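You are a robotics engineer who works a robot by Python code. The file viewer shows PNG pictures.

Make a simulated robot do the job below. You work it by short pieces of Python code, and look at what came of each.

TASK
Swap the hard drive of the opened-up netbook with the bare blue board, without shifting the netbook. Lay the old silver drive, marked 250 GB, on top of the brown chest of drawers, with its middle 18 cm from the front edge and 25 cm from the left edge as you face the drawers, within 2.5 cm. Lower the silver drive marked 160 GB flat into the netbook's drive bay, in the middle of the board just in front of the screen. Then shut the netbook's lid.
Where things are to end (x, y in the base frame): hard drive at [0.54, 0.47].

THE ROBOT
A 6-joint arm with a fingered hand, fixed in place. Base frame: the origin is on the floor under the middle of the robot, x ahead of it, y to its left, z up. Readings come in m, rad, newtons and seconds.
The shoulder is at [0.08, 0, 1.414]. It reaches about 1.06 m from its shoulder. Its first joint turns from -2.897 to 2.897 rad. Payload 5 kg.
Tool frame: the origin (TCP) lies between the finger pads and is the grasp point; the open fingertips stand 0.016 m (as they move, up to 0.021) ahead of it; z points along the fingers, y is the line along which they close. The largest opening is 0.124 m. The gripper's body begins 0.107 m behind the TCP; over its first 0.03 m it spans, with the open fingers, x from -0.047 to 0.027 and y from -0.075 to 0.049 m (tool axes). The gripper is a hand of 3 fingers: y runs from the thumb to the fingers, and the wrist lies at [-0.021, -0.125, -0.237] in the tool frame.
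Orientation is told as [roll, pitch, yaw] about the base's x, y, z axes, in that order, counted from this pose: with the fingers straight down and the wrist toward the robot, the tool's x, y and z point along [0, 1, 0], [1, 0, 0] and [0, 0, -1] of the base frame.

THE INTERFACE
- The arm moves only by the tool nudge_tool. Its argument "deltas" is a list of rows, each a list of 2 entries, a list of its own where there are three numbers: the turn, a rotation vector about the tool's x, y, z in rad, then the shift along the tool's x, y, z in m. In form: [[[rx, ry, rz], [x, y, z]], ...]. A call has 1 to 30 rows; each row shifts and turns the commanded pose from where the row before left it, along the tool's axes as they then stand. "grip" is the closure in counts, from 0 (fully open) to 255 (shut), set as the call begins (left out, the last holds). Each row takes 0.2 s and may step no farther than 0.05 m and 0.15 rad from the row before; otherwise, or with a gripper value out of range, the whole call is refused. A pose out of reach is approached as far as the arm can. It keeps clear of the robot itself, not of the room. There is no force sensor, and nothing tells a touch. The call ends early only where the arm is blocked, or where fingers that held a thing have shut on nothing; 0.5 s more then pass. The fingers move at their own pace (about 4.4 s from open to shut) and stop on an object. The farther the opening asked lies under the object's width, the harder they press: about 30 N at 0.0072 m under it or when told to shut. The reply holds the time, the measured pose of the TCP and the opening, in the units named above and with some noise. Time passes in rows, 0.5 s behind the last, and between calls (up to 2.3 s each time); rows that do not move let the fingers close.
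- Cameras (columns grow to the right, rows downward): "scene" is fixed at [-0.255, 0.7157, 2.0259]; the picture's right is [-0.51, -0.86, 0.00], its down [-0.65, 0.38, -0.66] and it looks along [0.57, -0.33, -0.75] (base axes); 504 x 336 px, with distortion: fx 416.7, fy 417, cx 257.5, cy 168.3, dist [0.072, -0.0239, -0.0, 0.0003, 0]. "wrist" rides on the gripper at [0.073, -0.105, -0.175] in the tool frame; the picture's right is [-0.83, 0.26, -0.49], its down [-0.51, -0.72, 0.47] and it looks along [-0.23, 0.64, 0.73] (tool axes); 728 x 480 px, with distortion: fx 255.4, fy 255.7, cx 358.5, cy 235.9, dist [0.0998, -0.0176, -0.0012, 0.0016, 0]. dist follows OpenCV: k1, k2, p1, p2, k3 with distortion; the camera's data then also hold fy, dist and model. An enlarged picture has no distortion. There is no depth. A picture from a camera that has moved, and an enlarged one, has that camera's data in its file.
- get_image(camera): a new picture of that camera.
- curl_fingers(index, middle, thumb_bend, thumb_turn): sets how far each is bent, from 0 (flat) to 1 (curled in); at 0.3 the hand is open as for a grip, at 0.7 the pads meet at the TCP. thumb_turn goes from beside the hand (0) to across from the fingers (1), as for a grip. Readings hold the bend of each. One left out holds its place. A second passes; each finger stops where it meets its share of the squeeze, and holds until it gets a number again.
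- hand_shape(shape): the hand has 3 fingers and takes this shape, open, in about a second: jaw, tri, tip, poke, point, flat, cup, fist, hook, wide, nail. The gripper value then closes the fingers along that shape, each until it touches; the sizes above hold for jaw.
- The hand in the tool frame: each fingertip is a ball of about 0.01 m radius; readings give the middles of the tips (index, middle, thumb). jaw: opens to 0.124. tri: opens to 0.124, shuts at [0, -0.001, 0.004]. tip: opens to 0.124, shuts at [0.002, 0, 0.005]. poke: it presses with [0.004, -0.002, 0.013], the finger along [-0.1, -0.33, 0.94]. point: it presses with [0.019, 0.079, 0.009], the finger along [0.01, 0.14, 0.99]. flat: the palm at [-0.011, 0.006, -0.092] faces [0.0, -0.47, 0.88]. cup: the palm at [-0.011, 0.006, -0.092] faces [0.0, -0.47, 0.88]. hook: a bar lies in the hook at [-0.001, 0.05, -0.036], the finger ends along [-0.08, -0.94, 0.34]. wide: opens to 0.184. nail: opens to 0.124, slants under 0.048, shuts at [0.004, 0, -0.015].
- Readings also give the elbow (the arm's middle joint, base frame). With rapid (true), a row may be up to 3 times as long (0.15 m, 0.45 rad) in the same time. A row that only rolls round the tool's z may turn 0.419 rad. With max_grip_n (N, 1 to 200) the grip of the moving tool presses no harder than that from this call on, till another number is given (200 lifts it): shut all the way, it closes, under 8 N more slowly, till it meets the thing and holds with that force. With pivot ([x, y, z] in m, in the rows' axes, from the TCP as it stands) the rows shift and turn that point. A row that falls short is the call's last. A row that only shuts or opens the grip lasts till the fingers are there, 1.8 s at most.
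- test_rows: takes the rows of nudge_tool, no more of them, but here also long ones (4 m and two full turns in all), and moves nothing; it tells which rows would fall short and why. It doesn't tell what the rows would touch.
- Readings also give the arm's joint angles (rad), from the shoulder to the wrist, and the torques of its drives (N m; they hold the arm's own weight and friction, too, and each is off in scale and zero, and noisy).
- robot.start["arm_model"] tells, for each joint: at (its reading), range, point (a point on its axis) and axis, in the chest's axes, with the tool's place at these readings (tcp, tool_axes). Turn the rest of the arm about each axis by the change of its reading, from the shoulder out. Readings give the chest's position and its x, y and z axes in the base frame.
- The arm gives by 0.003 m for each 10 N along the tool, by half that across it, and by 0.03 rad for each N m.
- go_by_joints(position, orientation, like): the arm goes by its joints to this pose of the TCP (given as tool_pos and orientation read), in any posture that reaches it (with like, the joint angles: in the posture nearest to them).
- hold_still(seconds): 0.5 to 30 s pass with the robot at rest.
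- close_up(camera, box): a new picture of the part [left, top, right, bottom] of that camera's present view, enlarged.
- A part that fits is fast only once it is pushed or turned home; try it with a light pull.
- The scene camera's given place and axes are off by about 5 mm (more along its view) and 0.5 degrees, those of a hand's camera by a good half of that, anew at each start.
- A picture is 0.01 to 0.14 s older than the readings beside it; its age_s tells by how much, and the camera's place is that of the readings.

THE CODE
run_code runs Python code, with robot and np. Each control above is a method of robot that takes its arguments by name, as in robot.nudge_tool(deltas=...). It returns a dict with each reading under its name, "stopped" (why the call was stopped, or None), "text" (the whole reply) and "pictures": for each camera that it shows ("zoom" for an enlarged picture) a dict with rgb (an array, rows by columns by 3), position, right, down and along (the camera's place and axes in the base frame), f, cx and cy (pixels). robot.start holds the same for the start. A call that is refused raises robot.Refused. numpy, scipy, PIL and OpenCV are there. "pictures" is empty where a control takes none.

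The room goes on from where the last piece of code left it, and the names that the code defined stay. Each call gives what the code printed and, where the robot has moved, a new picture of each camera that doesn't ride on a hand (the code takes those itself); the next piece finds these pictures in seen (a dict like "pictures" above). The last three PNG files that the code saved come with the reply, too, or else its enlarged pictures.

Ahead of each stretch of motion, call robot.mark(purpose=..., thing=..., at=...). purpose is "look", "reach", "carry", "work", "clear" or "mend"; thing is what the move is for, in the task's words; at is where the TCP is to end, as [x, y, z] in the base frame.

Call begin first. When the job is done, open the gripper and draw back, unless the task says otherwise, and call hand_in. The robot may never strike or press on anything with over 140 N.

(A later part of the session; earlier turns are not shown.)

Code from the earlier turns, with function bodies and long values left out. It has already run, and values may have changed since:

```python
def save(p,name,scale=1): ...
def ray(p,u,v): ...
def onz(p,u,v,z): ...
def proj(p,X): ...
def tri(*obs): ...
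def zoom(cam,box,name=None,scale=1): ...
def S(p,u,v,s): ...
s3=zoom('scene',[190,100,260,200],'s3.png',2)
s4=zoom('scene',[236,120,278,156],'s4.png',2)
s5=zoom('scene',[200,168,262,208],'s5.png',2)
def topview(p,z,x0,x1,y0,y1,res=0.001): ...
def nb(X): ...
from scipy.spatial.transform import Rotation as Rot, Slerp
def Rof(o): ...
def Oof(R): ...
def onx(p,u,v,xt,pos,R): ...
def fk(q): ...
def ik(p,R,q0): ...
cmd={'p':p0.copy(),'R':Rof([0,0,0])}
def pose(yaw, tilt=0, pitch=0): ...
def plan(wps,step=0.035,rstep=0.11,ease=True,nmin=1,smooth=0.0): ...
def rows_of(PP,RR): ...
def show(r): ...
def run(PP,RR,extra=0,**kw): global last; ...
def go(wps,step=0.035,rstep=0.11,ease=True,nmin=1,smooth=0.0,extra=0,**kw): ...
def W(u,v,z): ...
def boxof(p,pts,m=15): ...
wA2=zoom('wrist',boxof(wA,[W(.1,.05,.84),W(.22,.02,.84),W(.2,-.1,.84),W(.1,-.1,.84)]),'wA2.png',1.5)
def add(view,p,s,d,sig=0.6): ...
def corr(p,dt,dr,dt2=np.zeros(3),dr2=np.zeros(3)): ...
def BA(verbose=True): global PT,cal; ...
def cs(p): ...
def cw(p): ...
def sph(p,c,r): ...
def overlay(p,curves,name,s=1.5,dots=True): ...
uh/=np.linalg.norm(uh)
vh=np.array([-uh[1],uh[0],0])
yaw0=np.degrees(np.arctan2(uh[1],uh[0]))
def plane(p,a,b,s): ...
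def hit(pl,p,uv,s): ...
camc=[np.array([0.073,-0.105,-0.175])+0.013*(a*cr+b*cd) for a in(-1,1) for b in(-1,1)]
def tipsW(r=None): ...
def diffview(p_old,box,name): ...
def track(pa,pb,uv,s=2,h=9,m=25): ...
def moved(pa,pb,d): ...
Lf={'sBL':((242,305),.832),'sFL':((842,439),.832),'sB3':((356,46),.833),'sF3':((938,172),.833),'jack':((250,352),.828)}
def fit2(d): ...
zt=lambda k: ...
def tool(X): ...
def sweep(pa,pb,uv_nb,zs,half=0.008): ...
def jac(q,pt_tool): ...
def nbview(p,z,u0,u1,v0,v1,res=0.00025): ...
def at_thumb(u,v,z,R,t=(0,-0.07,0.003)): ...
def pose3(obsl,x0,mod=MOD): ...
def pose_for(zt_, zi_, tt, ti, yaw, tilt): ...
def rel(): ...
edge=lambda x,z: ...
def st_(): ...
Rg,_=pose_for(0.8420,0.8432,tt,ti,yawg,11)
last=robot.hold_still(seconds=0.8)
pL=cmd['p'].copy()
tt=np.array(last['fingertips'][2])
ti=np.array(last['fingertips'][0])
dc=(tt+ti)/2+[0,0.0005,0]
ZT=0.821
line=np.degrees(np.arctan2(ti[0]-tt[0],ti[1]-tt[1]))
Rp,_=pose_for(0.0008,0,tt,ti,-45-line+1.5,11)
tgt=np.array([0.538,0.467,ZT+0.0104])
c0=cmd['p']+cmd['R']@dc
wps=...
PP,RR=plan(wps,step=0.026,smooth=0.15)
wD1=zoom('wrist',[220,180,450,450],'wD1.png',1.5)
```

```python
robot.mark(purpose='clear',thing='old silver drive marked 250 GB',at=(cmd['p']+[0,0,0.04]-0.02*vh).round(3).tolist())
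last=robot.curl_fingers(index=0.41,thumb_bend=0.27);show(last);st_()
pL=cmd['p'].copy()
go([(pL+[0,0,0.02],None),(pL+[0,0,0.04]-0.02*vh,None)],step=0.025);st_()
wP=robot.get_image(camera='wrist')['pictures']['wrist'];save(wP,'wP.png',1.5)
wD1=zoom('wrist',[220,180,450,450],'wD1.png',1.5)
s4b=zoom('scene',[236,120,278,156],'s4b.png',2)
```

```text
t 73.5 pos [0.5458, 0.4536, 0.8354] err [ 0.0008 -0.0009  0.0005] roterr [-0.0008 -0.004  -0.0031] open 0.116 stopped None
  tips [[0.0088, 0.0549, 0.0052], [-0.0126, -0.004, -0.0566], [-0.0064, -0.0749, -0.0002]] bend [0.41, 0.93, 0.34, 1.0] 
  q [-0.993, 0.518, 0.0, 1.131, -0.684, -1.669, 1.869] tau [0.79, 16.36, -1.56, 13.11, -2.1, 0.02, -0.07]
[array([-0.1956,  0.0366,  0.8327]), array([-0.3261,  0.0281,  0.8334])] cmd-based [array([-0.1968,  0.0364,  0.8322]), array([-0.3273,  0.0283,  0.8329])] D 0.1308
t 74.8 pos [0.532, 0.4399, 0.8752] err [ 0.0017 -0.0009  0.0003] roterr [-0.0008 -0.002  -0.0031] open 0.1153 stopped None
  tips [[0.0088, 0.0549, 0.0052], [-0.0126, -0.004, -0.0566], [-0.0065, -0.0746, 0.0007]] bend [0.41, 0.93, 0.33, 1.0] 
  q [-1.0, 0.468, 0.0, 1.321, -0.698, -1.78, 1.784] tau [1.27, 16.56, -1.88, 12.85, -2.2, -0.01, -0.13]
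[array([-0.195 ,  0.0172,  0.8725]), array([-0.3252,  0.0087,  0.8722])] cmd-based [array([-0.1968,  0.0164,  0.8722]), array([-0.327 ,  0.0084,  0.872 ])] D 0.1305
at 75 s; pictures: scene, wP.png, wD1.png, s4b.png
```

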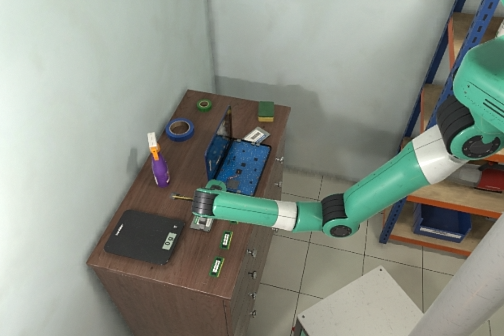

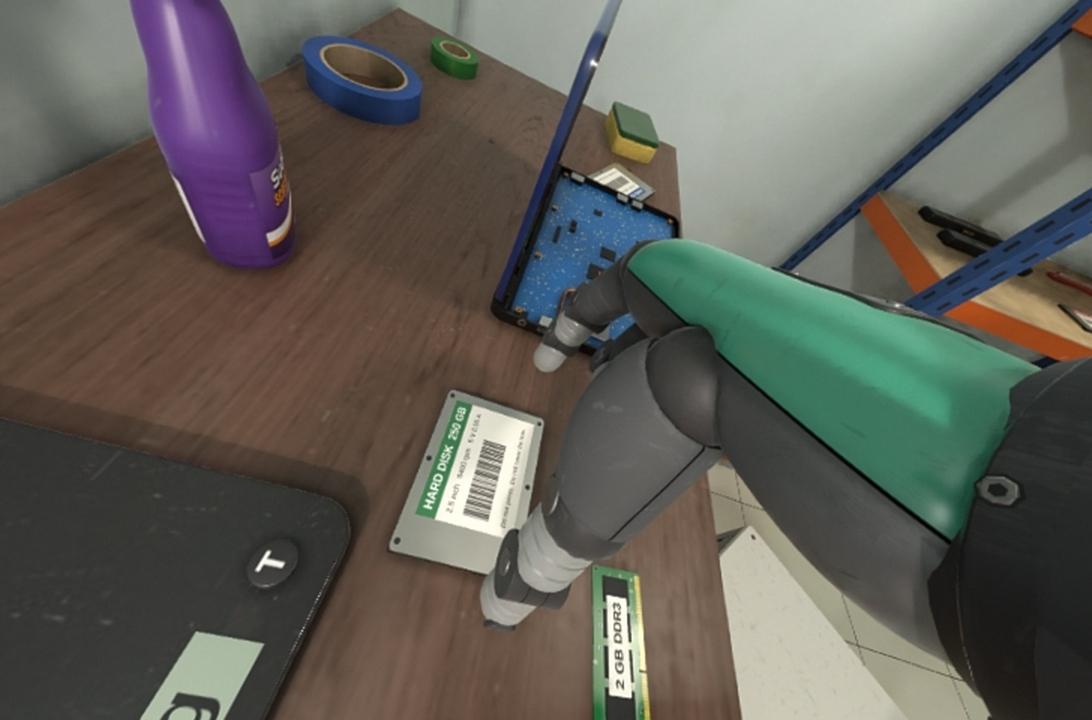

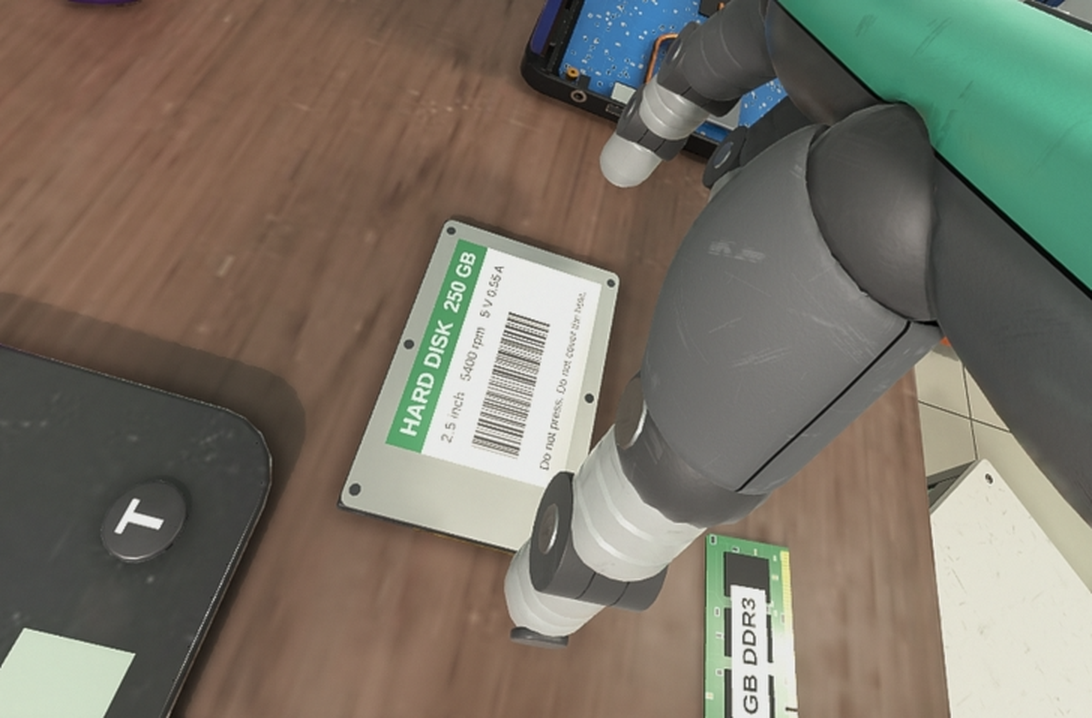

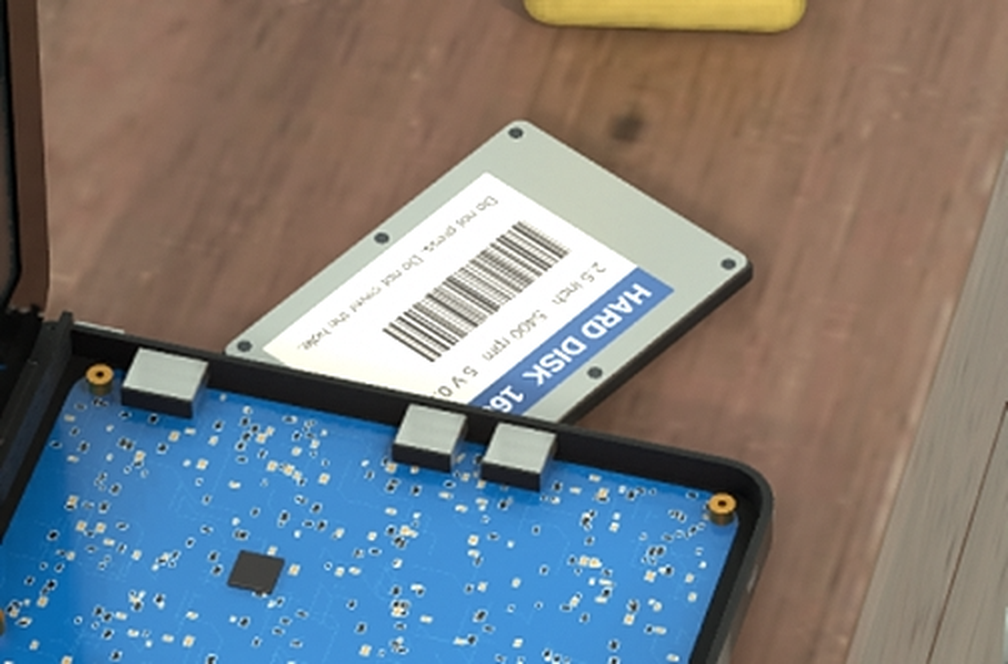

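```python
c,th,e=fit2({k:onz(*S(cw(wD1),*uv,1.5),0.828) for k,uv in {'BR':(451,231),'BM':(409,344),'BL':(354,489),'FR':(611,283),'FM':(589,398)}.items()});print('old',W(*c,0),th,e)
cN,thN,e=fit2({k:onz(*S(cs(s4b),*uv,2),0.828) for k,uv in {'FL':(516,133),'BL':(728,264),'FR':(245,346),'FM':(382,238),'BM':(595,373)}.items()});print('new',cN,thN,e)
for k,uv in {'sp1':(760,108),'sp2':(900,203)}.items(): print(k,nb(onz(*S(cw(wA2),*uv,1.5),0.8215)))
for uv in [(1092,212),(660,718)]: print('edge',nb(onz(*S(cw(wA2),*uv,1.5),0.8215)))
for uv in [(990,120),(825,655)]: print('edge',nb(onz(*S(cs(s4b),*uv,2),0.8215)))
moved(s4,s4b,{'sBR':((93,384),.837),'sFR':((718,510),.837)})
tt=np.array([-0.002,-0.065,0.003]);ti=np.array([0.0085,0.04,0.005]);line=6.3
ang=thN%360-90   # direction thumb->index in the netbook frame
print(ang)
Rn,_=pose_for(0.0008,0,tt,[0.0085,0.03,0.004],yaw0+ang-line,0)
an=np.array([np.cos(np.radians(ang)),np.sin(np.radians(ang))])
tp=cN-0.0515*an+0.003*np.array([an[1],-an[0]])
hovN=at_thumb(tp[0],tp[1],0.862,Rn,tt)
Ra=pose(yaw0+10,8,1);Rb=pose(yaw0+45,2,0)
PP,RR=plan([(W(-0.18,-0.035,0.885),Ra),(W(0.08,-0.035,0.885),Rb),(hovN,Rn)],step=0.045,smooth=0.2)
print(robot.test_rows(deltas=rows_of(PP,RR))['text'])
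hand=[np.array(x) for x in [(0.02,0.068,0),(0.02,0.07,-0.055),(0.031,0.052,-0.107),(-0.037,0.052,-0.107),(0.031,0.03,-0.15)]]+camc
for p,R in zip(PP,RR): print(nb(p),max(nb(p+R@h)[1] for h in hand[:5]).round(3),nb(p+R@camc[0]))
q=np.array(last['joint angles'])
for nm,p,R in [('grip',at_thumb(*tp,0.832,Rn,tt),Rn),('turned',W(0.21,-0.07,0.836),pose(yaw0-6)),('turned -70',W(0.21,-0.06,0.836),pose(yaw0+14)),('grip2',W(0.195,-0.06,0.836),pose(yaw0+85,10)),('grip2b',W(0.19,-0.05,0.836),pose(yaw0+105,10))]:
    print(nm,*ik(p,R,q))
```

```text
old [0.5386 0.4645 0.    ] 2.645926694827463 0.00025947540811618874
new [ 0.1627 -0.0263] 155.20252857742153 0.00019679101087069495
sp1 [ 0.2618 -0.0077  0.8215]
sp2 [ 0.2775 -0.0661  0.8215]
edge [ 0.3412 -0.1201  0.8215]
edge [ 0.1039 -0.1222  0.8215]
edge [ 0.2586 -0.1163  0.8215]
edge [ 0.0889 -0.1236  0.8215]
sBR shift mm (u,v) [ 3.3 -0.3] match 0.99
sFR shift mm (u,v) [ 1.9 -0.3] match 0.99
65.20252857742153
every row is in reach
fingertips at the last pose, as now bent (base frame): [[0.855, 0.128, 0.86], [0.801, 0.095, 0.922], [0.73, 0.087, 0.864]]
[-0.2522  0.0101  0.8749] 0.026 [-0.3501  0.0715  1.0624]
[-0.2352 -0.0005  0.8773] 0.018 [-0.3362  0.0582  1.064 ]
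[-0.2094 -0.0164  0.8808] 0.008 [-0.3158  0.037   1.0662]
[-0.1758 -0.0312  0.8841] 0.0 [-0.2879  0.0152  1.068 ]
[-0.1347 -0.035   0.885 ] 0.003 [-0.2522  0.0028  1.0675]
[-0.0916 -0.035   0.885 ] 0.009 [-0.2134 -0.0063  1.0662]
[-0.0484 -0.035   0.885 ] 0.014 [-0.1737 -0.0157  1.0651]
[-0.0053 -0.035   0.885 ] 0.019 [-0.133  -0.0255  1.0642]
[ 0.0379 -0.035   0.885 ] 0.024 [-0.0913 -0.0355  1.0634]
[ 0.0806 -0.0334  0.8831] 0.029 [-0.049  -0.0441  1.0609]
[ 0.1209 -0.0276  0.8765] 0.039 [-0.0092 -0.0503  1.0528]
[ 0.1539 -0.0216  0.8697] 0.047 [ 0.0244 -0.0546  1.0448]
[ 0.1757 -0.0176  0.8651] 0.053 [ 0.0469 -0.056   1.0397]
grip [-0.1027  0.5097  0.      1.1731  0.0738 -1.0388 -0.122 ] 8.404439675159335e-11
turned [-0.216   0.578   0.      1.0621 -0.5916 -1.3744  1.1794] 2.526812018297689e-09
turned -70 [-0.1738  0.5105  0.      1.1748 -0.4522 -1.217   0.8055] 2.345536630867866e-09
grip2 [ 0.0927  0.6379  0.      0.9383  0.5776 -1.2259 -0.7999] 4.2674460935722563e-11
grip2b [ 0.0894  0.8829  0.      0.4806  0.6814 -1.2591 -1.2256] 1.4906094503297408e-10
at 75 s; pictures: scene
```

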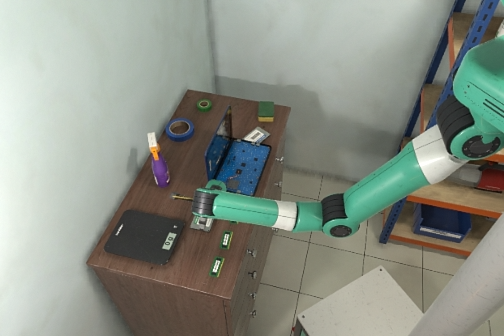

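```python
robot.mark(purpose='reach',thing='silver drive marked 160 GB',at=at_thumb(*tp,0.832,Rn,tt).round(3).tolist())
last=robot.curl_fingers(index=0.50,thumb_bend=0.35)
run(PP,RR);st_()
wP=robot.get_image(camera='wrist')['pictures']['wrist'];save(wP,'wP.png',1.5)
wD1=zoom('wrist',[200,180,450,450],'wD1.png',1.5)
sD=zoom('scene',[140,170,260,270],'sD.png',2)
```

```text
t 78.6 pos [0.8029, 0.1077, 0.8638] err [ 0.0008 -0.0014 -0.0013] roterr [ 0.0021 -0.003   0.0024] open 0.0908 stopped None
  tips [[0.0099, 0.0409, 0.0049], [-0.0126, -0.004, -0.0566], [-0.0053, -0.0634, 0.0027]] bend [0.5, 0.93, 0.35, 1.0] 
  q [-0.103, 0.513, 0.0, 1.248, 0.066, -1.119, -0.113] tau [-0.6, 16.93, -1.49, 14.7, 0.25, 1.1, -0.04]
[array([0.19  , 0.0221, 0.8589]), array([ 0.1489, -0.075 ,  0.8611])] cmd-based [array([0.1883, 0.0225, 0.8603]), array([ 0.1475, -0.0747,  0.8623])] D 0.1054
at 79 s; pictures: scene, wP.png, wD1.png, sD.png
```

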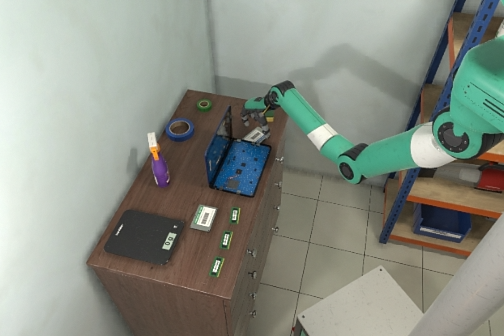

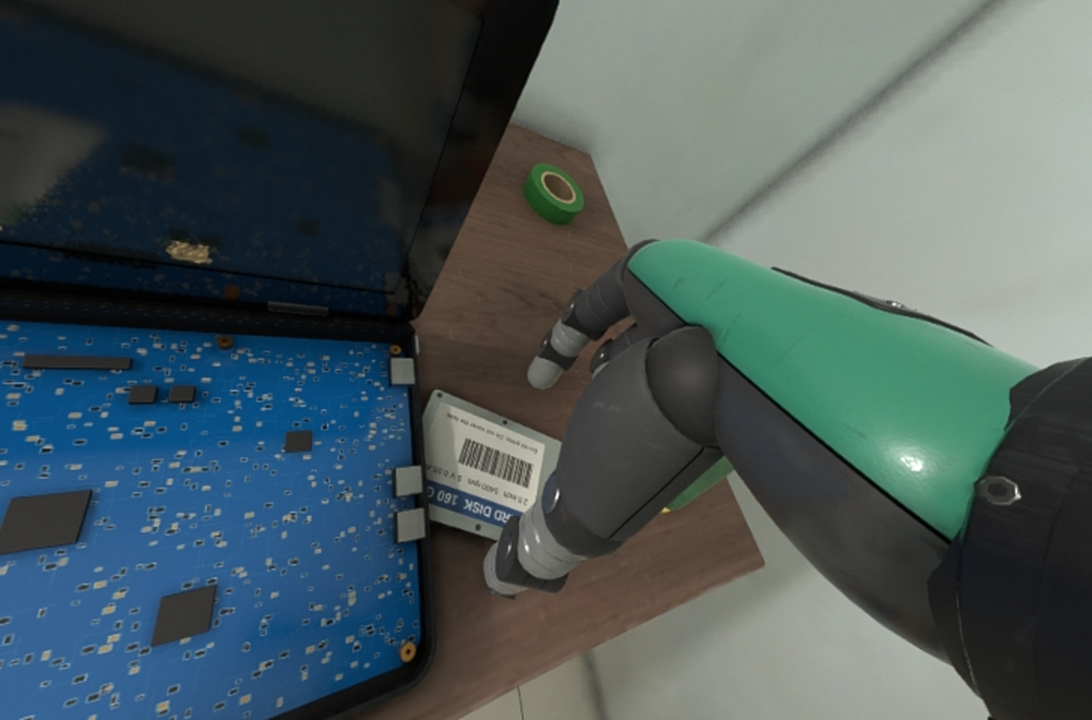

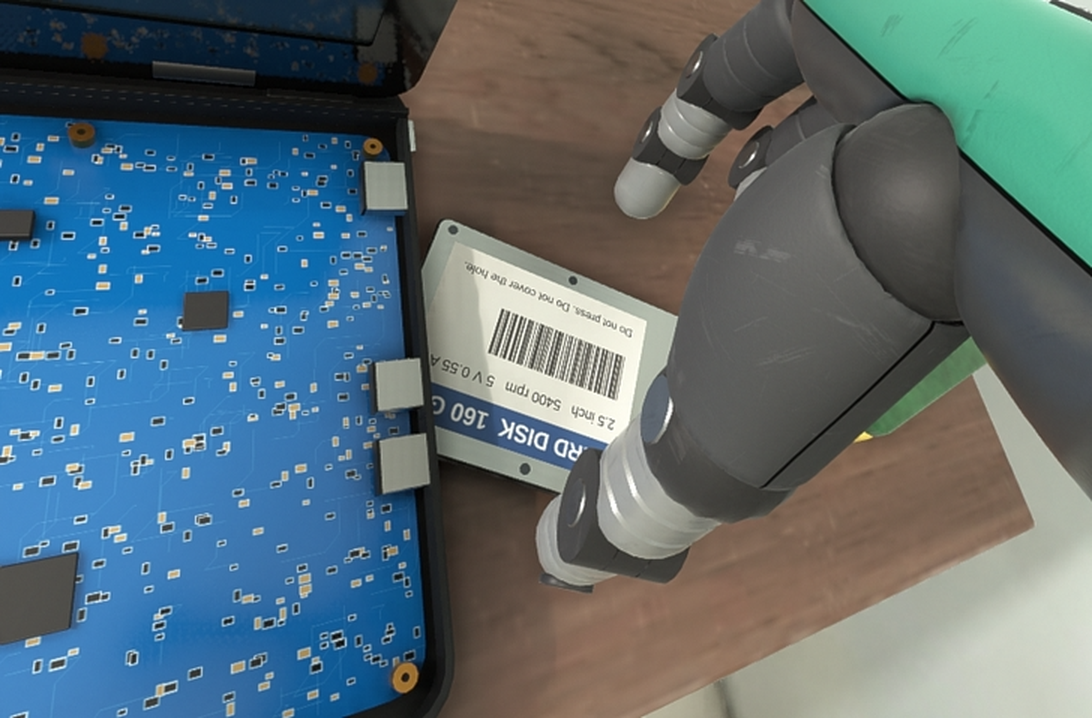

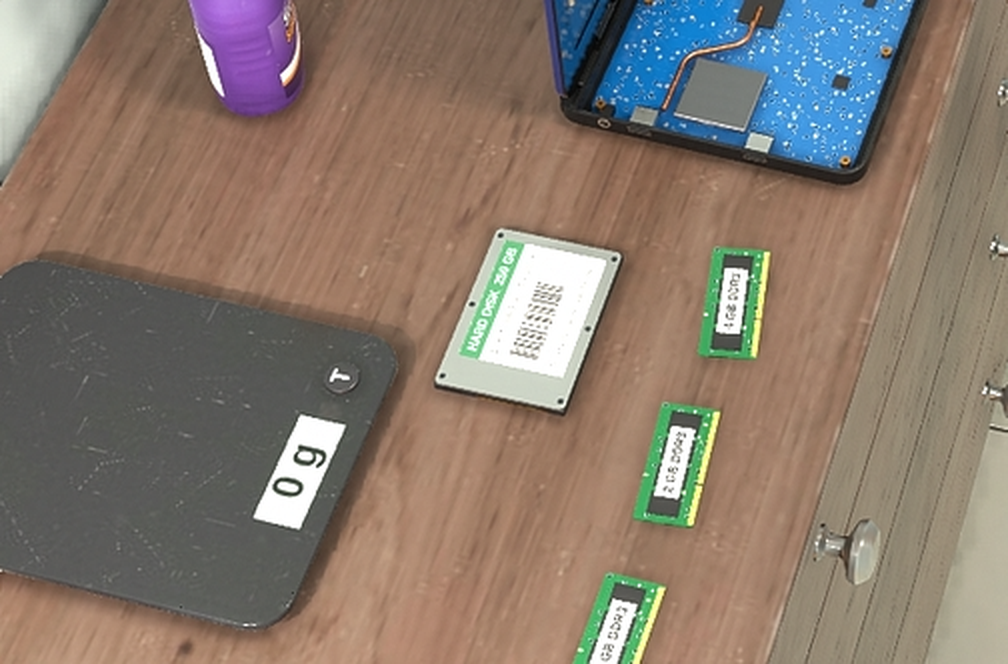

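```python
c2,th2,e=fit2({k:onz(*S(cw(wD1),*uv,1.5),0.8285) for k,uv in {'FR':(453,230),'FM':(573,280),'BM':(524,468)}.items()});print('new',c2,th2,e)
c,th,e=fit2({k:onz(*S(cs(sD),*uv,2),0.8285) for k,uv in {'BR':(501,235),'BM':(472,304),'BL':(442,376),'FR':(615,259),'FM':(588,329),'FL':(560,401)}.items()});print('old',W(*c,0),th,e)
cN=(cN+c2)/2
tt=np.array(last['fingertips'][2]);ti=np.array(last['fingertips'][0]);line=np.degrees(np.arctan2(0.0125,0.09))
Rn,_=pose_for(0.8324,0.8315,tt,ti,yaw0+ang-line,0)
tp=cN-0.0515*an+0.002*np.array([an[1],-an[0]])
go([(at_thumb(tp[0],tp[1],0.842,Rn,tt),Rn),(at_thumb(tp[0],tp[1],0.8324,Rn,tt),Rn)],step=0.012,max_grip_n=20);st_()
last=robot.curl_fingers(index=0.8,thumb_bend=0.7);show(last);st_()
wD1=zoom('wrist',[200,180,450,450],'wD1.png',1.5)
s4c=zoom('scene',[236,120,278,156],'s4c.png',2)
moved(s5,zoom('scene',[200,168,262,208]),Lf)
```

```text
new [ 0.16  -0.027] 155.02071385547032 0.000821856295244186
old [0.5361 0.4654 0.    ] 2.629698539014663 0.00039276989969766474
t 79.6 pos [0.7997, 0.1107, 0.8365] err [ 0.0009 -0.0013  0.0006] roterr [-0.0005 -0.002  -0.0016] open 0.0904 stopped None
  tips [[0.0094, 0.04, 0.0052], [-0.0126, -0.004, -0.0566], [-0.0053, -0.0634, 0.0027]] bend [0.5, 0.93, 0.35, 1.0] 
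  q [-0.113, 0.494, 0.0, 1.197, 0.047, -1.035, -0.079] tau [0.79, 16.91, -1.78, 13.87, 0.34, 0.97, -0.09]
[array([0.1866, 0.0205, 0.8318]), array([ 0.1432, -0.0745,  0.833 ])] cmd-based [array([0.1851, 0.0207, 0.8312]), array([ 0.1416, -0.0743,  0.8324])] D 0.1045
t 80.8 pos [0.799, 0.1125, 0.838] err [0.0002 0.0005 0.0021] roterr [ 0.0015 -0.002  -0.0017] open 0.0663 stopped None
  tips [[0.0099, 0.032, 0.0066], [-0.0126, -0.004, -0.0566], [-0.0031, -0.0489, 0.0058]] bend [0.55, 0.93, 0.36, 1.0] 
  q [-0.113, 0.494, 0.0, 1.204, 0.047, -1.044, -0.079] tau [1.52, 15.09, -1.4, 11.44, -0.18, 1.12, -0.09]
[array([0.18  , 0.0147, 0.8317]), array([ 0.1474, -0.0604,  0.8317])] cmd-based [array([0.1804, 0.0143, 0.8297]), array([ 0.1476, -0.0608,  0.8295])] D 0.0819
sBL shift mm (u,v) [3.  1.9] match 0.98
sFL shift mm (u,v) [3.3 2. ] match 0.99
sB3 shift mm (u,v) [3.  2.1] match 0.97
sF3 shift mm (u,v) [3.4 2.1] match 0.99
jack shift mm (u,v) [3.1 2. ] match 0.92
at 81 s; pictures: scene, wD1.png, s4c.png
```

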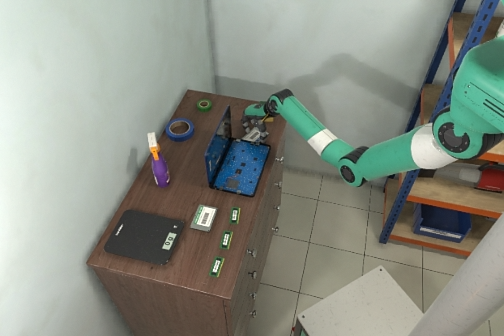

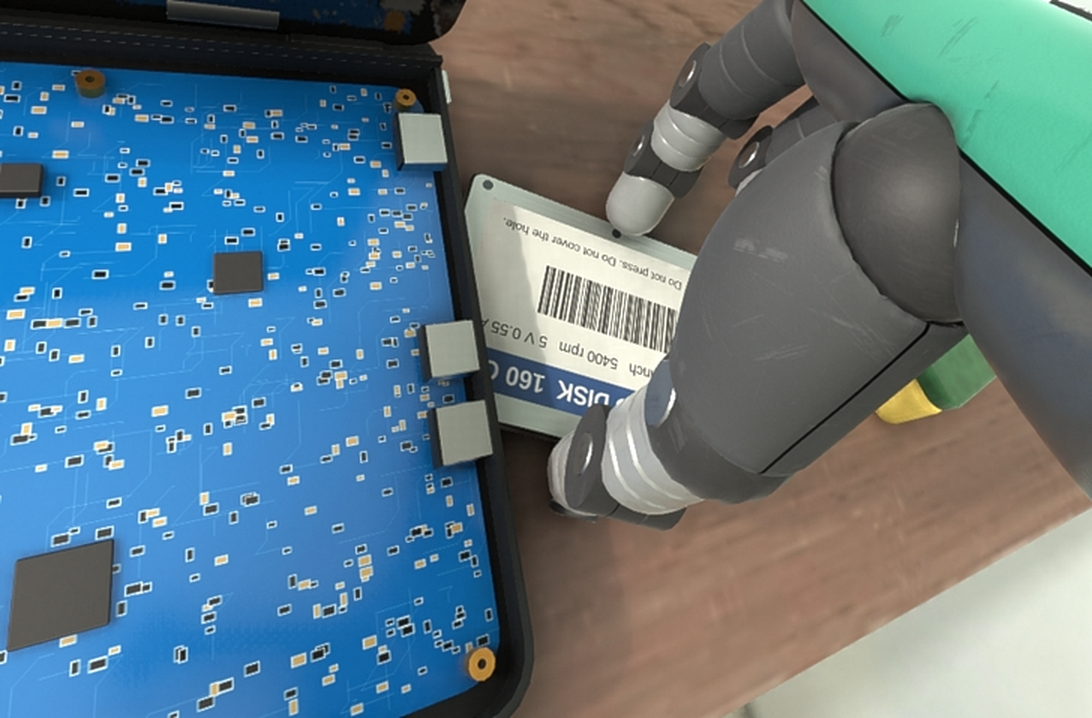

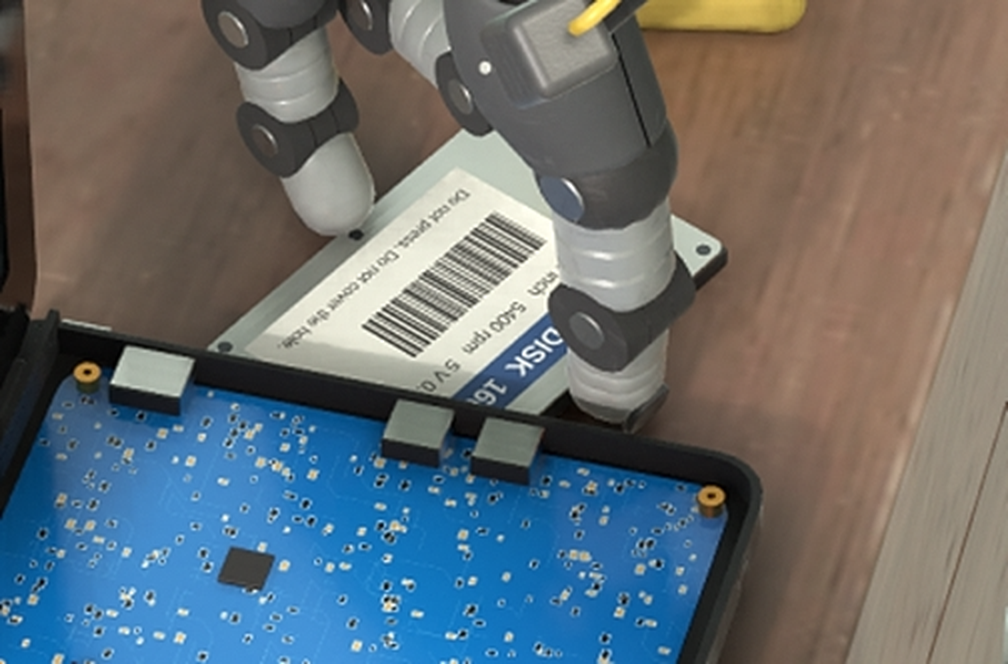

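```python
d=0.049*(np.cos(np.radians(-20))*uh+np.sin(np.radians(-20))*vh)
robot.mark(purpose='work',thing='silver drive marked 160 GB',at=(cmd['p']+d).round(3).tolist())
wG0=wD1
run(np.array([cmd['p'],cmd['p']+d]),np.array([Rn,Rn]),rapid=True);st_()
wD1=zoom('wrist',[200,180,450,450],'wD1.png',1.5)
s4c=zoom('scene',[236,120,278,156],'s4c.png',2)
p=diffview(s3,[190,100,260,200],'d3.png')
moved(s5,zoom('scene',[200,168,262,208]),Lf)
```

```text
t 81.5 pos [0.8192, 0.0669, 0.8397] err [0.0012 0.     0.0038] roterr [ 0.0005  0.002  -0.0026] open 0.06 stopped None
  tips [[0.0118, 0.0313, 0.0053], [-0.0126, -0.004, -0.0566], [-0.005, -0.0417, 0.0058]] bend [0.56, 0.93, 0.35, 1.0] 
  q [-0.037, 0.543, 0.0, 1.126, 0.106, -1.019, -0.171] tau [3.67, 14.43, -1.75, 10.72, -1.0, 0.4, -0.26]
[array([ 0.2251, -0.0012,  0.8348]), array([ 0.2   , -0.0717,  0.8334])] cmd-based [array([ 0.2244, -0.0021,  0.831 ]), array([ 0.1991, -0.0726,  0.8296])] D 0.0749
sBL shift mm (u,v) [2.3 1.9] match 0.97
sFL shift mm (u,v) [3.5 1.7] match 0.99
sB3 shift mm (u,v) [1.3 2.4] match 0.98
sF3 shift mm (u,v) [2.4 2.4] match 0.98
jack shift mm (u,v) [2.6 1.8] match 0.93
at 82 s; pictures: scene, wD1.png, s4c.png, d3.png
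```

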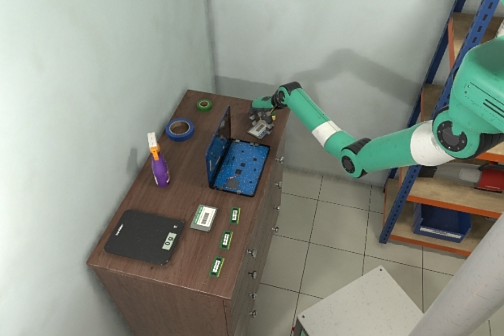

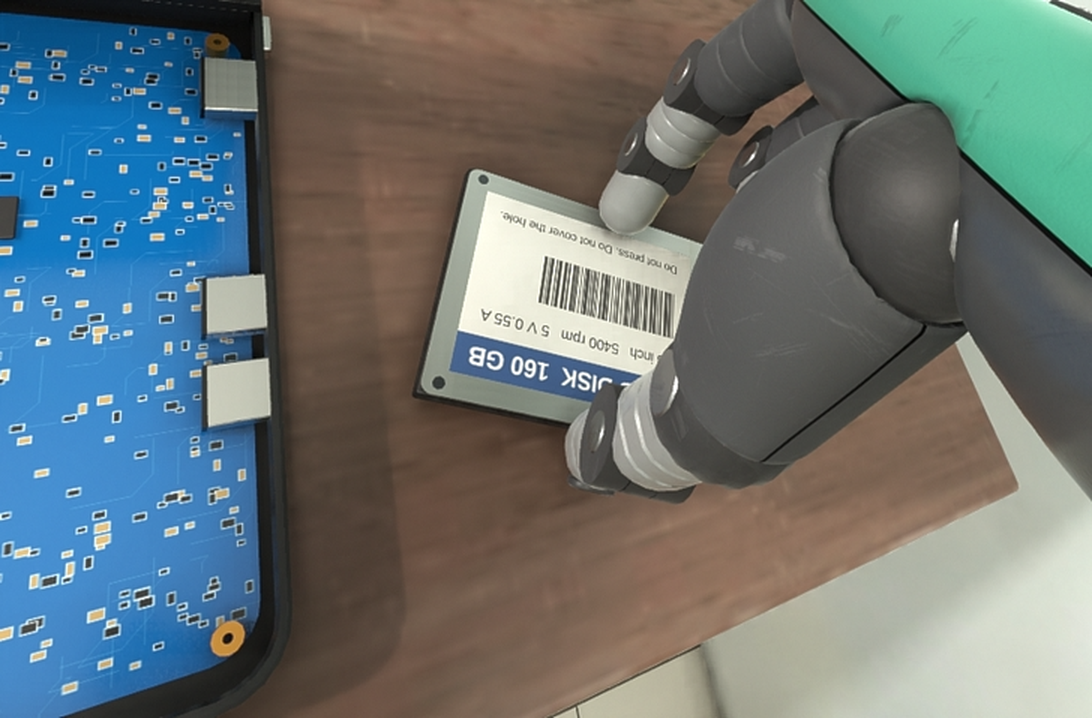

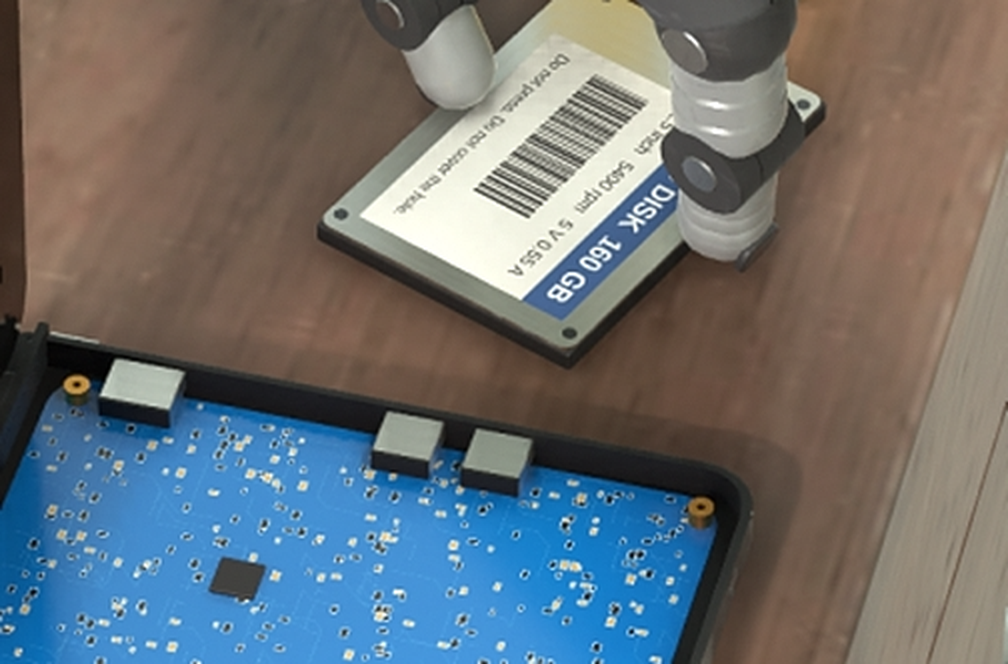

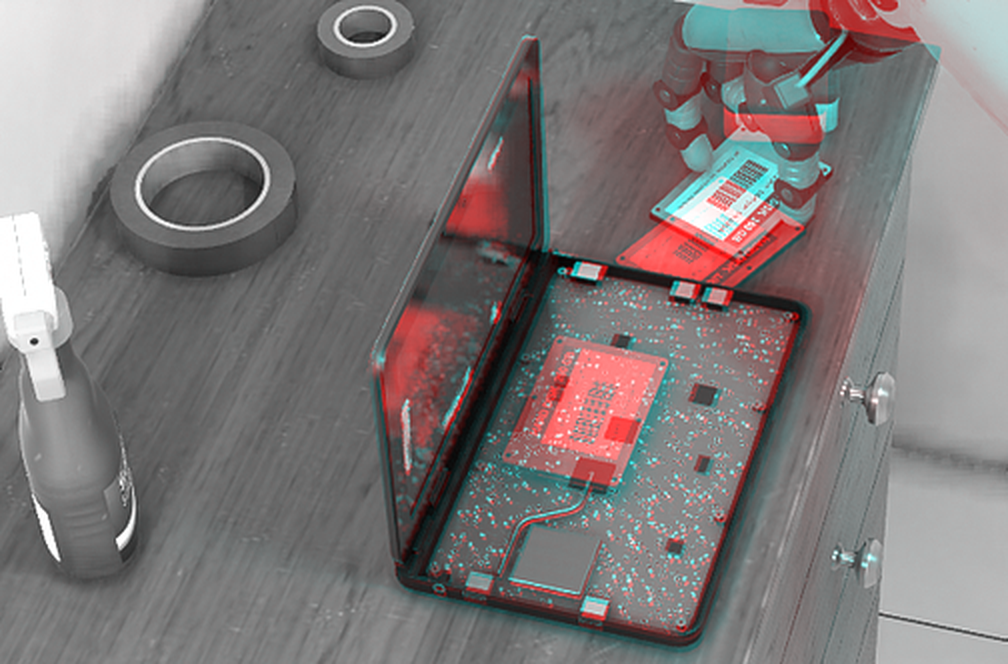

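```python
ZN=0.8285
ca,tha,e=fit2({k:onz(*S(cs(s4c),*uv,2),ZN) for k,uv in {'FR':(341,214),'BR':(570,333),'BL':(805,105)}.items()});print(ca,tha,e)
cb,thb,e=fit2({k:onz(*S(cw(wD1),*uv,1.5),ZN) for k,uv in {'FR':(483,179),'BR':(439,383)}.items()});print(cb,thb,e)
for uv in [(1092,456),(553,718)]: print('edge',nb(onz(*S(cw(wD1),*uv,1.5),0.822)))
print('corner',nb(onz(*S(cw(wD1),1018,490,1.5),0.822)))
cN=(ca+cb)/2;thN=(tha+thb)/2
def about(c,dth,c2,dz=0):
    Rz=Rot.from_euler('z',dth,degrees=True).as_matrix();C=W(*c,0);return W(*c2,0)+Rz@(cmd['p']-C)+[0,0,dz],Rz@cmd['R']
dth=181.5-thN%360;print(dth)
wps=[about(cN,0.1*dth,cN+[-0.012,-0.010]),about(cN,dth,(0.195,-0.080))]
PP,RR=plan(wps,step=0.012,rstep=0.07,smooth=0.1)
print(robot.test_rows(deltas=rows_of(PP,RR))['text']);print(nb(PP[-1]),[nb(PP[-1]+RR[-1]@c_) for c_ in camc[:1]],ik(PP[-1],RR[-1],last['joint angles']))
print(ik(W(0.21,-0.13,0.833),pose(yaw0-5,9),last['joint angles']))
```

```text
[ 0.2121 -0.0317] 160.41099090721062 9.995548552269029e-05
[ 0.212 -0.033] 161.02915444784907 0.00035190807010614805
edge [ 0.4419 -0.1145  0.822 ]
edge [ 0.1791 -0.1251  0.822 ]
corner [ 0.3816 -0.1163  0.822 ]
20.779927322470144
every row is in reach
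fingertips at the last pose, as now bent (base frame): [[0.795, 0.073, 0.831], [0.776, 0.034, 0.893], [0.74, 0.021, 0.829]]
[ 0.2009 -0.0804  0.8359] [array([ 0.0915, -0.1607,  1.0094])] (array([ 0.0612,  0.4784,  0.    ,  1.2223,  0.3882, -1.163 , -0.6607]), np.float64(1.914598443263738e-09))
(array([-0.1282,  0.3411,  0.    ,  1.4141, -0.4897, -1.3048,  1.1086]), np.float64(4.936586483121716e-13))
at 82 s; pictures: scene
```

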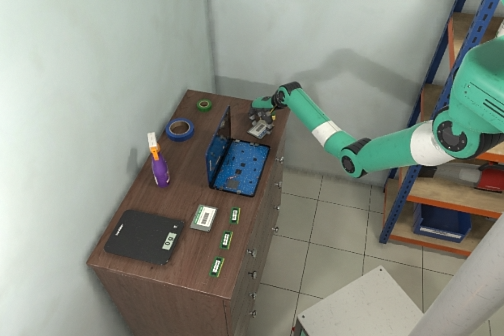

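```python
robot.mark(purpose='work',thing='silver drive marked 160 GB',at=PP[-1].round(3).tolist())
run(PP,RR);st_()
wD1=zoom('wrist',[200,180,450,450],'wD1.png',1.5)
s4c=zoom('scene',[244,118,290,158],'s4c.png',2)
```

```text
t 83.6 pos [0.7747, 0.0491, 0.8393] err [0.0012 0.0012 0.0034] roterr [-0.0025  0.0009  0.006 ] open 0.0599 stopped None
  tips [[0.0111, 0.0328, 0.005], [-0.0126, -0.004, -0.0566], [-0.0035, -0.0399, 0.0064]] bend [0.55, 0.93, 0.65, 1.0] 
  q [0.061, 0.482, 0.0, 1.229, 0.386, -1.168, -0.649] tau [2.17, 12.86, -1.94, 8.86, -0.28, -0.34, -0.28]
[array([ 0.197 , -0.0441,  0.8348]), array([ 0.1958, -0.1183,  0.8323])] cmd-based [array([ 0.1968, -0.0459,  0.8313]), array([ 0.1961, -0.1201,  0.829 ])] D 0.0742
at 84 s; pictures: scene, wD1.png, s4c.png
```

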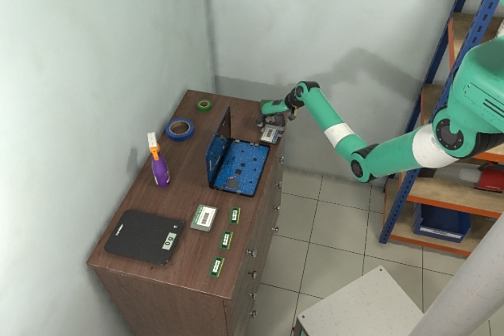

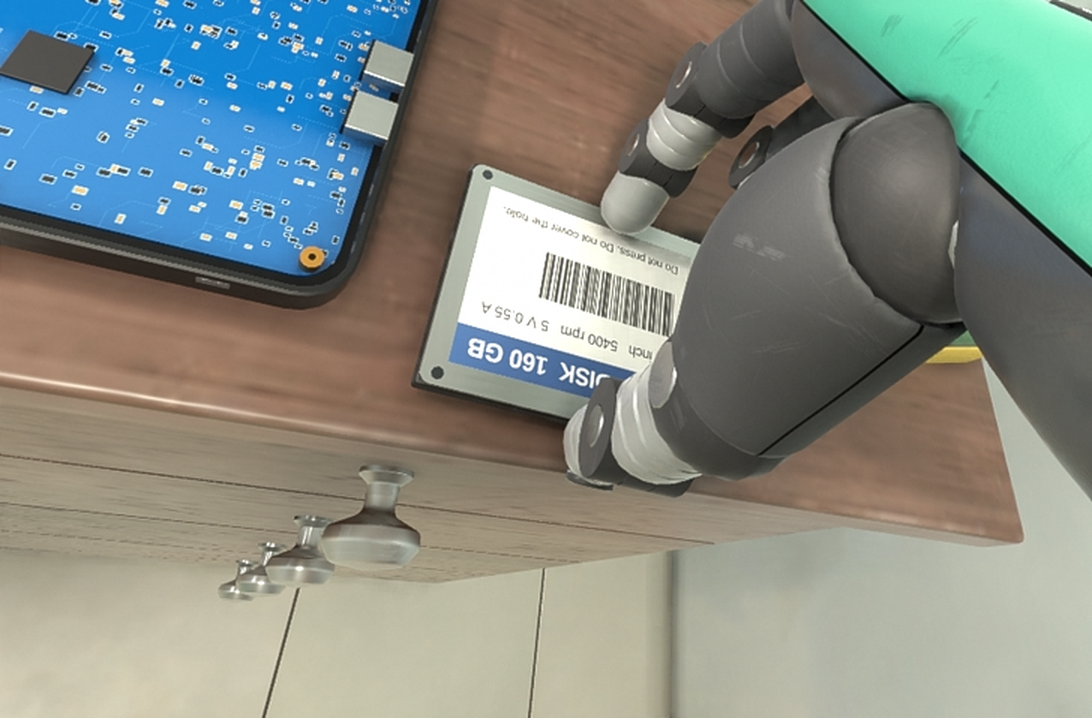

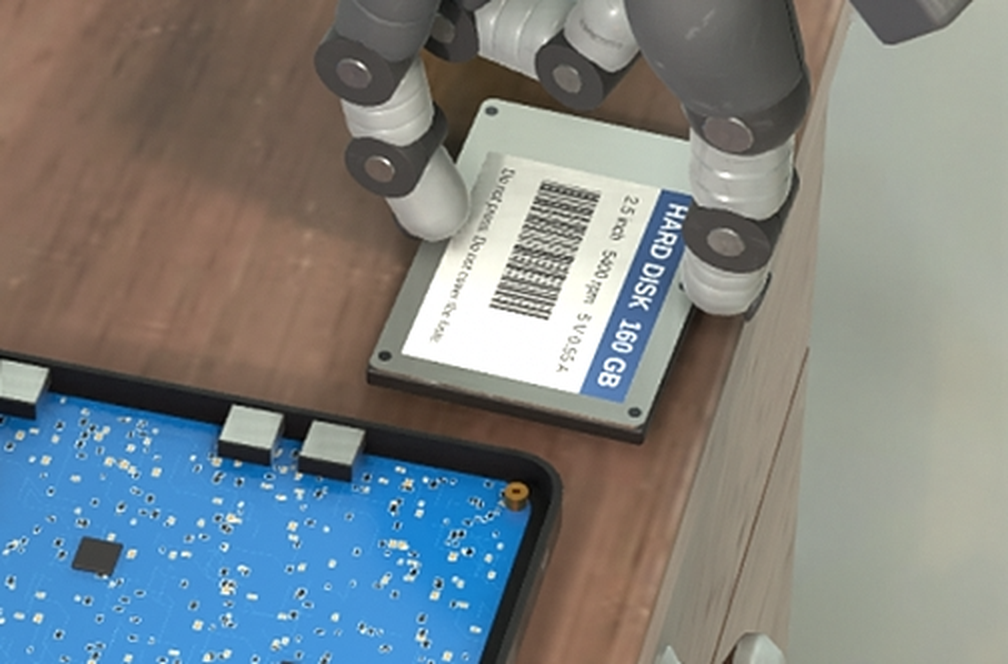

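```python
for uv in [(0,372),(420,428),(553,447)]: print('highlight',nb(onz(*S(cw(wD1),*uv,1.5),0.822)))
pl=plane(cw(wD1),(0,387),(565,470),1.5)
for uv in [(790,200),(720,400)]: print('lower edge',nb(hit(pl,cs(s4c),uv,2)))
last=robot.curl_fingers(index=0.41,thumb_bend=0.29);show(last);st_()
wD1=zoom('wrist',[200,180,450,450],'wD1.png',1.5)
s4c=zoom('scene',[244,118,290,158],'s4c.png',2)
e1=zoom('wrist',[225,300,325,370],'e1.png',1.5)
```

```text
highlight [ 0.0624 -0.1286  0.822 ]
highlight [ 0.1491 -0.1227  0.822 ]
highlight [ 0.186  -0.1206  0.822 ]
lower edge [ 0.2032 -0.1322  0.8565]
lower edge [ 0.186  -0.1217  0.8011]
t 84.9 pos [0.7739, 0.0471, 0.8349] err [ 0.0004 -0.0008 -0.001 ] roterr [-0.0015  0.0039  0.004 ] open 0.1188 stopped None
  tips [[0.0085, 0.0547, 0.0048], [-0.0126, -0.004, -0.0566], [-0.0099, -0.0769, -0.0006]] bend [0.41, 0.93, 0.33, 1.0] 
  q [0.063, 0.478, 0.0, 1.222, 0.389, -1.162, -0.656] tau [1.38, 17.54, -1.02, 14.47, 1.15, 0.72, -0.12]
[array([ 0.205 , -0.0252,  0.8309]), array([ 0.1952, -0.1578,  0.8344])] cmd-based [array([ 0.2039, -0.0251,  0.8318]), array([ 0.1947, -0.1577,  0.8355])] D 0.133
at 85 s; pictures: scene, wD1.png, s4c.png, e1.png
```

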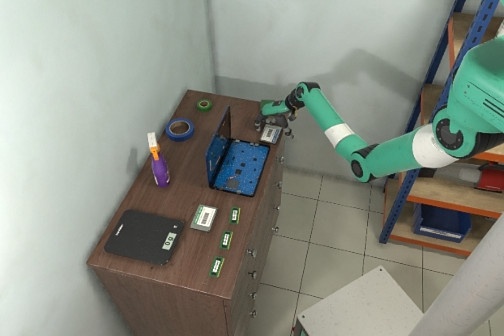

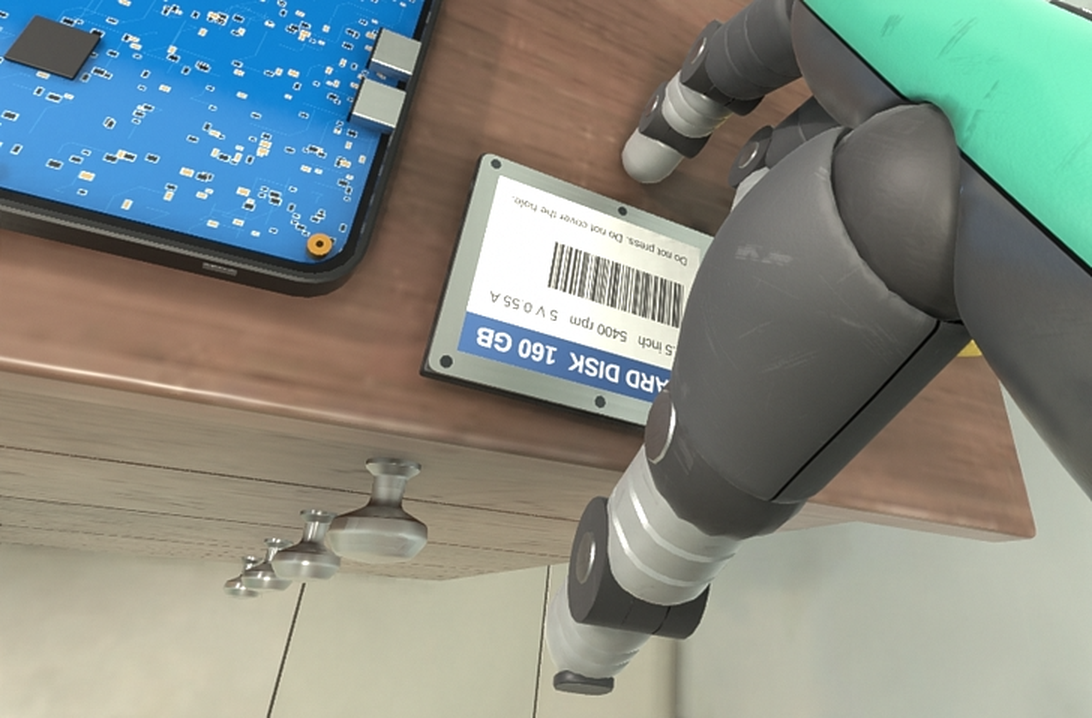

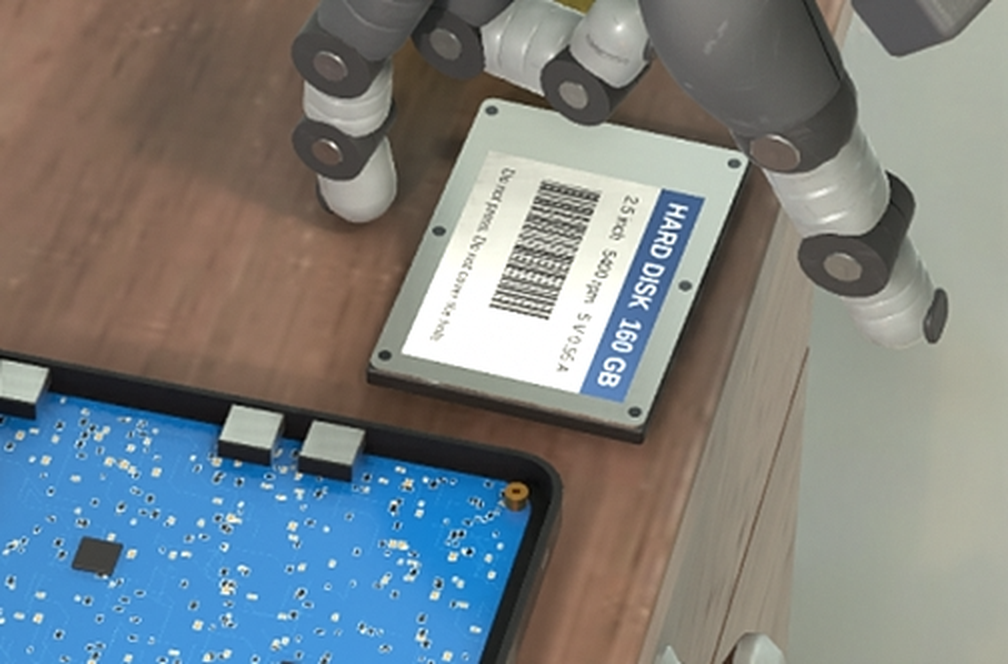

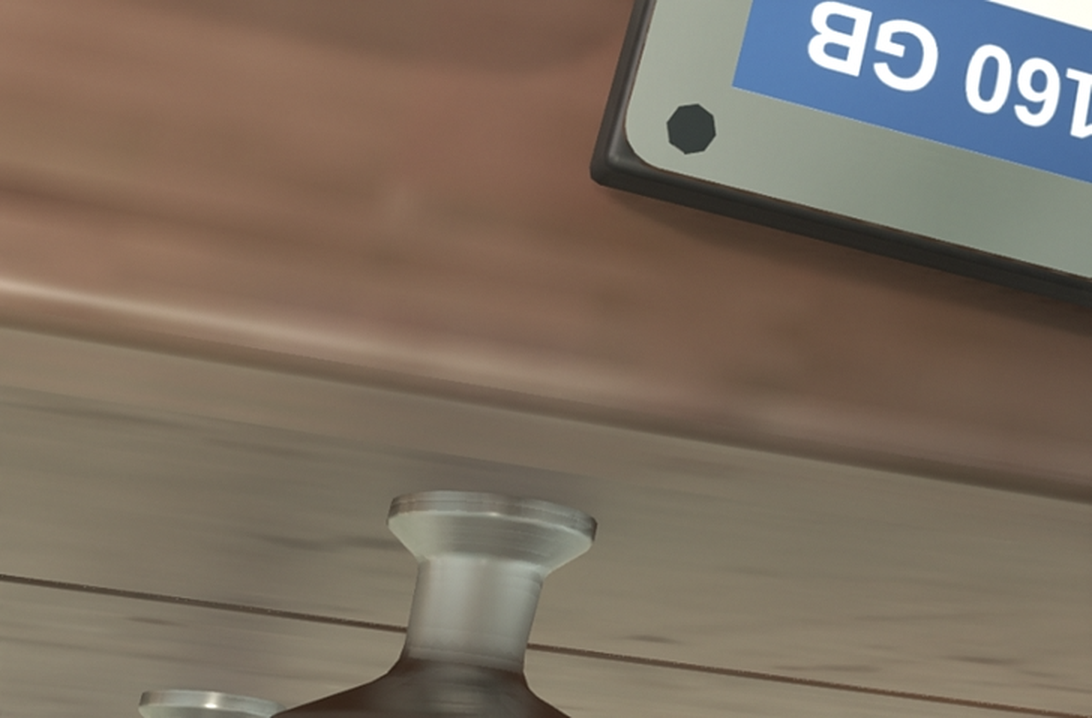

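```python
ca,tha,e=fit2({k:onz(*S(cs(s4c),*uv,2),ZN) for k,uv in {'FR':(385,356),'BR':(635,412),'BL':(734,163),'FL':(491,110),'FM':(439,231),'BM':(685,286)}.items()});print(ca,tha,e)
cb,thb,e=fit2({k:onz(*S(cw(wD1),*uv,1.5),ZN) for k,uv in {'FR':(496,163),'BR':(446,361),'FM':(622,211),'BM':(600,402)}.items()});print(cb,thb,e)
print('screw',nb(onz(*S(cw(e1),691,129,1.5),ZN)),nb(onz(*S(cs(s4c),635,412,2),ZN)))
for z in (0.822,0.818,0.812):
    print(z,'highlight',[nb(onz(*S(cw(e1),*uv,1.5),z))[:2] for uv in [(0,285),(500,372)]],'lower',[nb(onz(*S(cw(e1),*uv,1.5),z))[:2] for uv in [(0,328),(1092,502)]],'scene',[nb(onz(*S(cs(s4c),*uv,2),z))[:2] for uv in [(648,655),(775,225),(835,20)]])
print('sFR',nb(onz(*S(cs(s4c),516,491,2),0.8318)),nb(onz(*S(cw(wD1),319,244,1.5),0.8318)))
```

```text
[ 0.1956 -0.0777] 179.30967323660755 0.00042824922875467353
[ 0.1933 -0.0802] 179.0798149883577 0.0005257132909465487
screw [ 0.1483 -0.1108  0.8285] [ 0.1499 -0.1088  0.8285]
0.822 highlight [array([ 0.111 , -0.1277]), array([ 0.1413, -0.1268])] lower [array([ 0.1119, -0.1301]), array([ 0.1834, -0.1272])] scene [array([ 0.0803, -0.131 ]), array([ 0.2286, -0.1237]), array([ 0.3055, -0.1198])]
0.818 highlight [array([ 0.1111, -0.1268]), array([ 0.142 , -0.1258])] lower [array([ 0.112 , -0.1292]), array([ 0.185 , -0.1263])] scene [array([ 0.0838, -0.1302]), array([ 0.2327, -0.1229]), array([ 0.3098, -0.1189])]
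0.812 highlight [array([ 0.1112, -0.1254]), array([ 0.1431, -0.1244])] lower [array([ 0.1122, -0.1279]), array([ 0.1875, -0.1249])] scene [array([ 0.0892, -0.129 ]), array([ 0.2387, -0.1216]), array([ 0.3163, -0.1176])]
sFR [ 0.1134 -0.0893  0.8318] [ 0.1099 -0.0912  0.8318]
at 85 s; pictures: none, as the robot has not moved
```

```python
ti=np.array(last['fingertips'][0]);Rq=cmd['R'].copy()
def at_index(u,v,z,R,t): return W(u,v,z)-R@np.array(t)
pe=at_index(0.188,-0.0725,0.8328,Rq,ti)
robot.mark(purpose='work',thing='silver drive marked 160 GB',at=pe.round(3).tolist())
go([(at_index(0.188,-0.034,0.8328,Rq,ti),Rq),(pe,Rq)],step=0.009,smooth=0.1);st_()
wD1=zoom('wrist',[200,180,450,450],'wD1.png',1.5)
s4c=zoom('scene',[244,118,290,158],'s4c.png',2)
```

```text
t 86.8 pos [0.7287, 0.0258, 0.837] err [ 0.0008 -0.0013  0.0001] roterr [-0.0035  0.0039  0.004 ] open 0.113 stopped None
  tips [[0.0092, 0.054, 0.0053], [-0.0126, -0.004, -0.0566], [-0.0086, -0.0723, 0.0008]] bend [0.41, 0.93, 0.33, 1.0] 
  q [0.106, 0.363, 0.0, 1.403, 0.403, -1.237, -0.672] tau [1.02, 15.32, -1.81, 13.61, 1.1, 0.6, -0.15]
[array([ 0.1888, -0.0733,  0.8326]), array([ 0.1797, -0.2006,  0.835 ])] cmd-based [array([ 0.1872, -0.073 ,  0.8323]), array([ 0.1785, -0.2003,  0.8352])] D 0.1276
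at 87 s; pictures: scene, wD1.png, s4c.png
```

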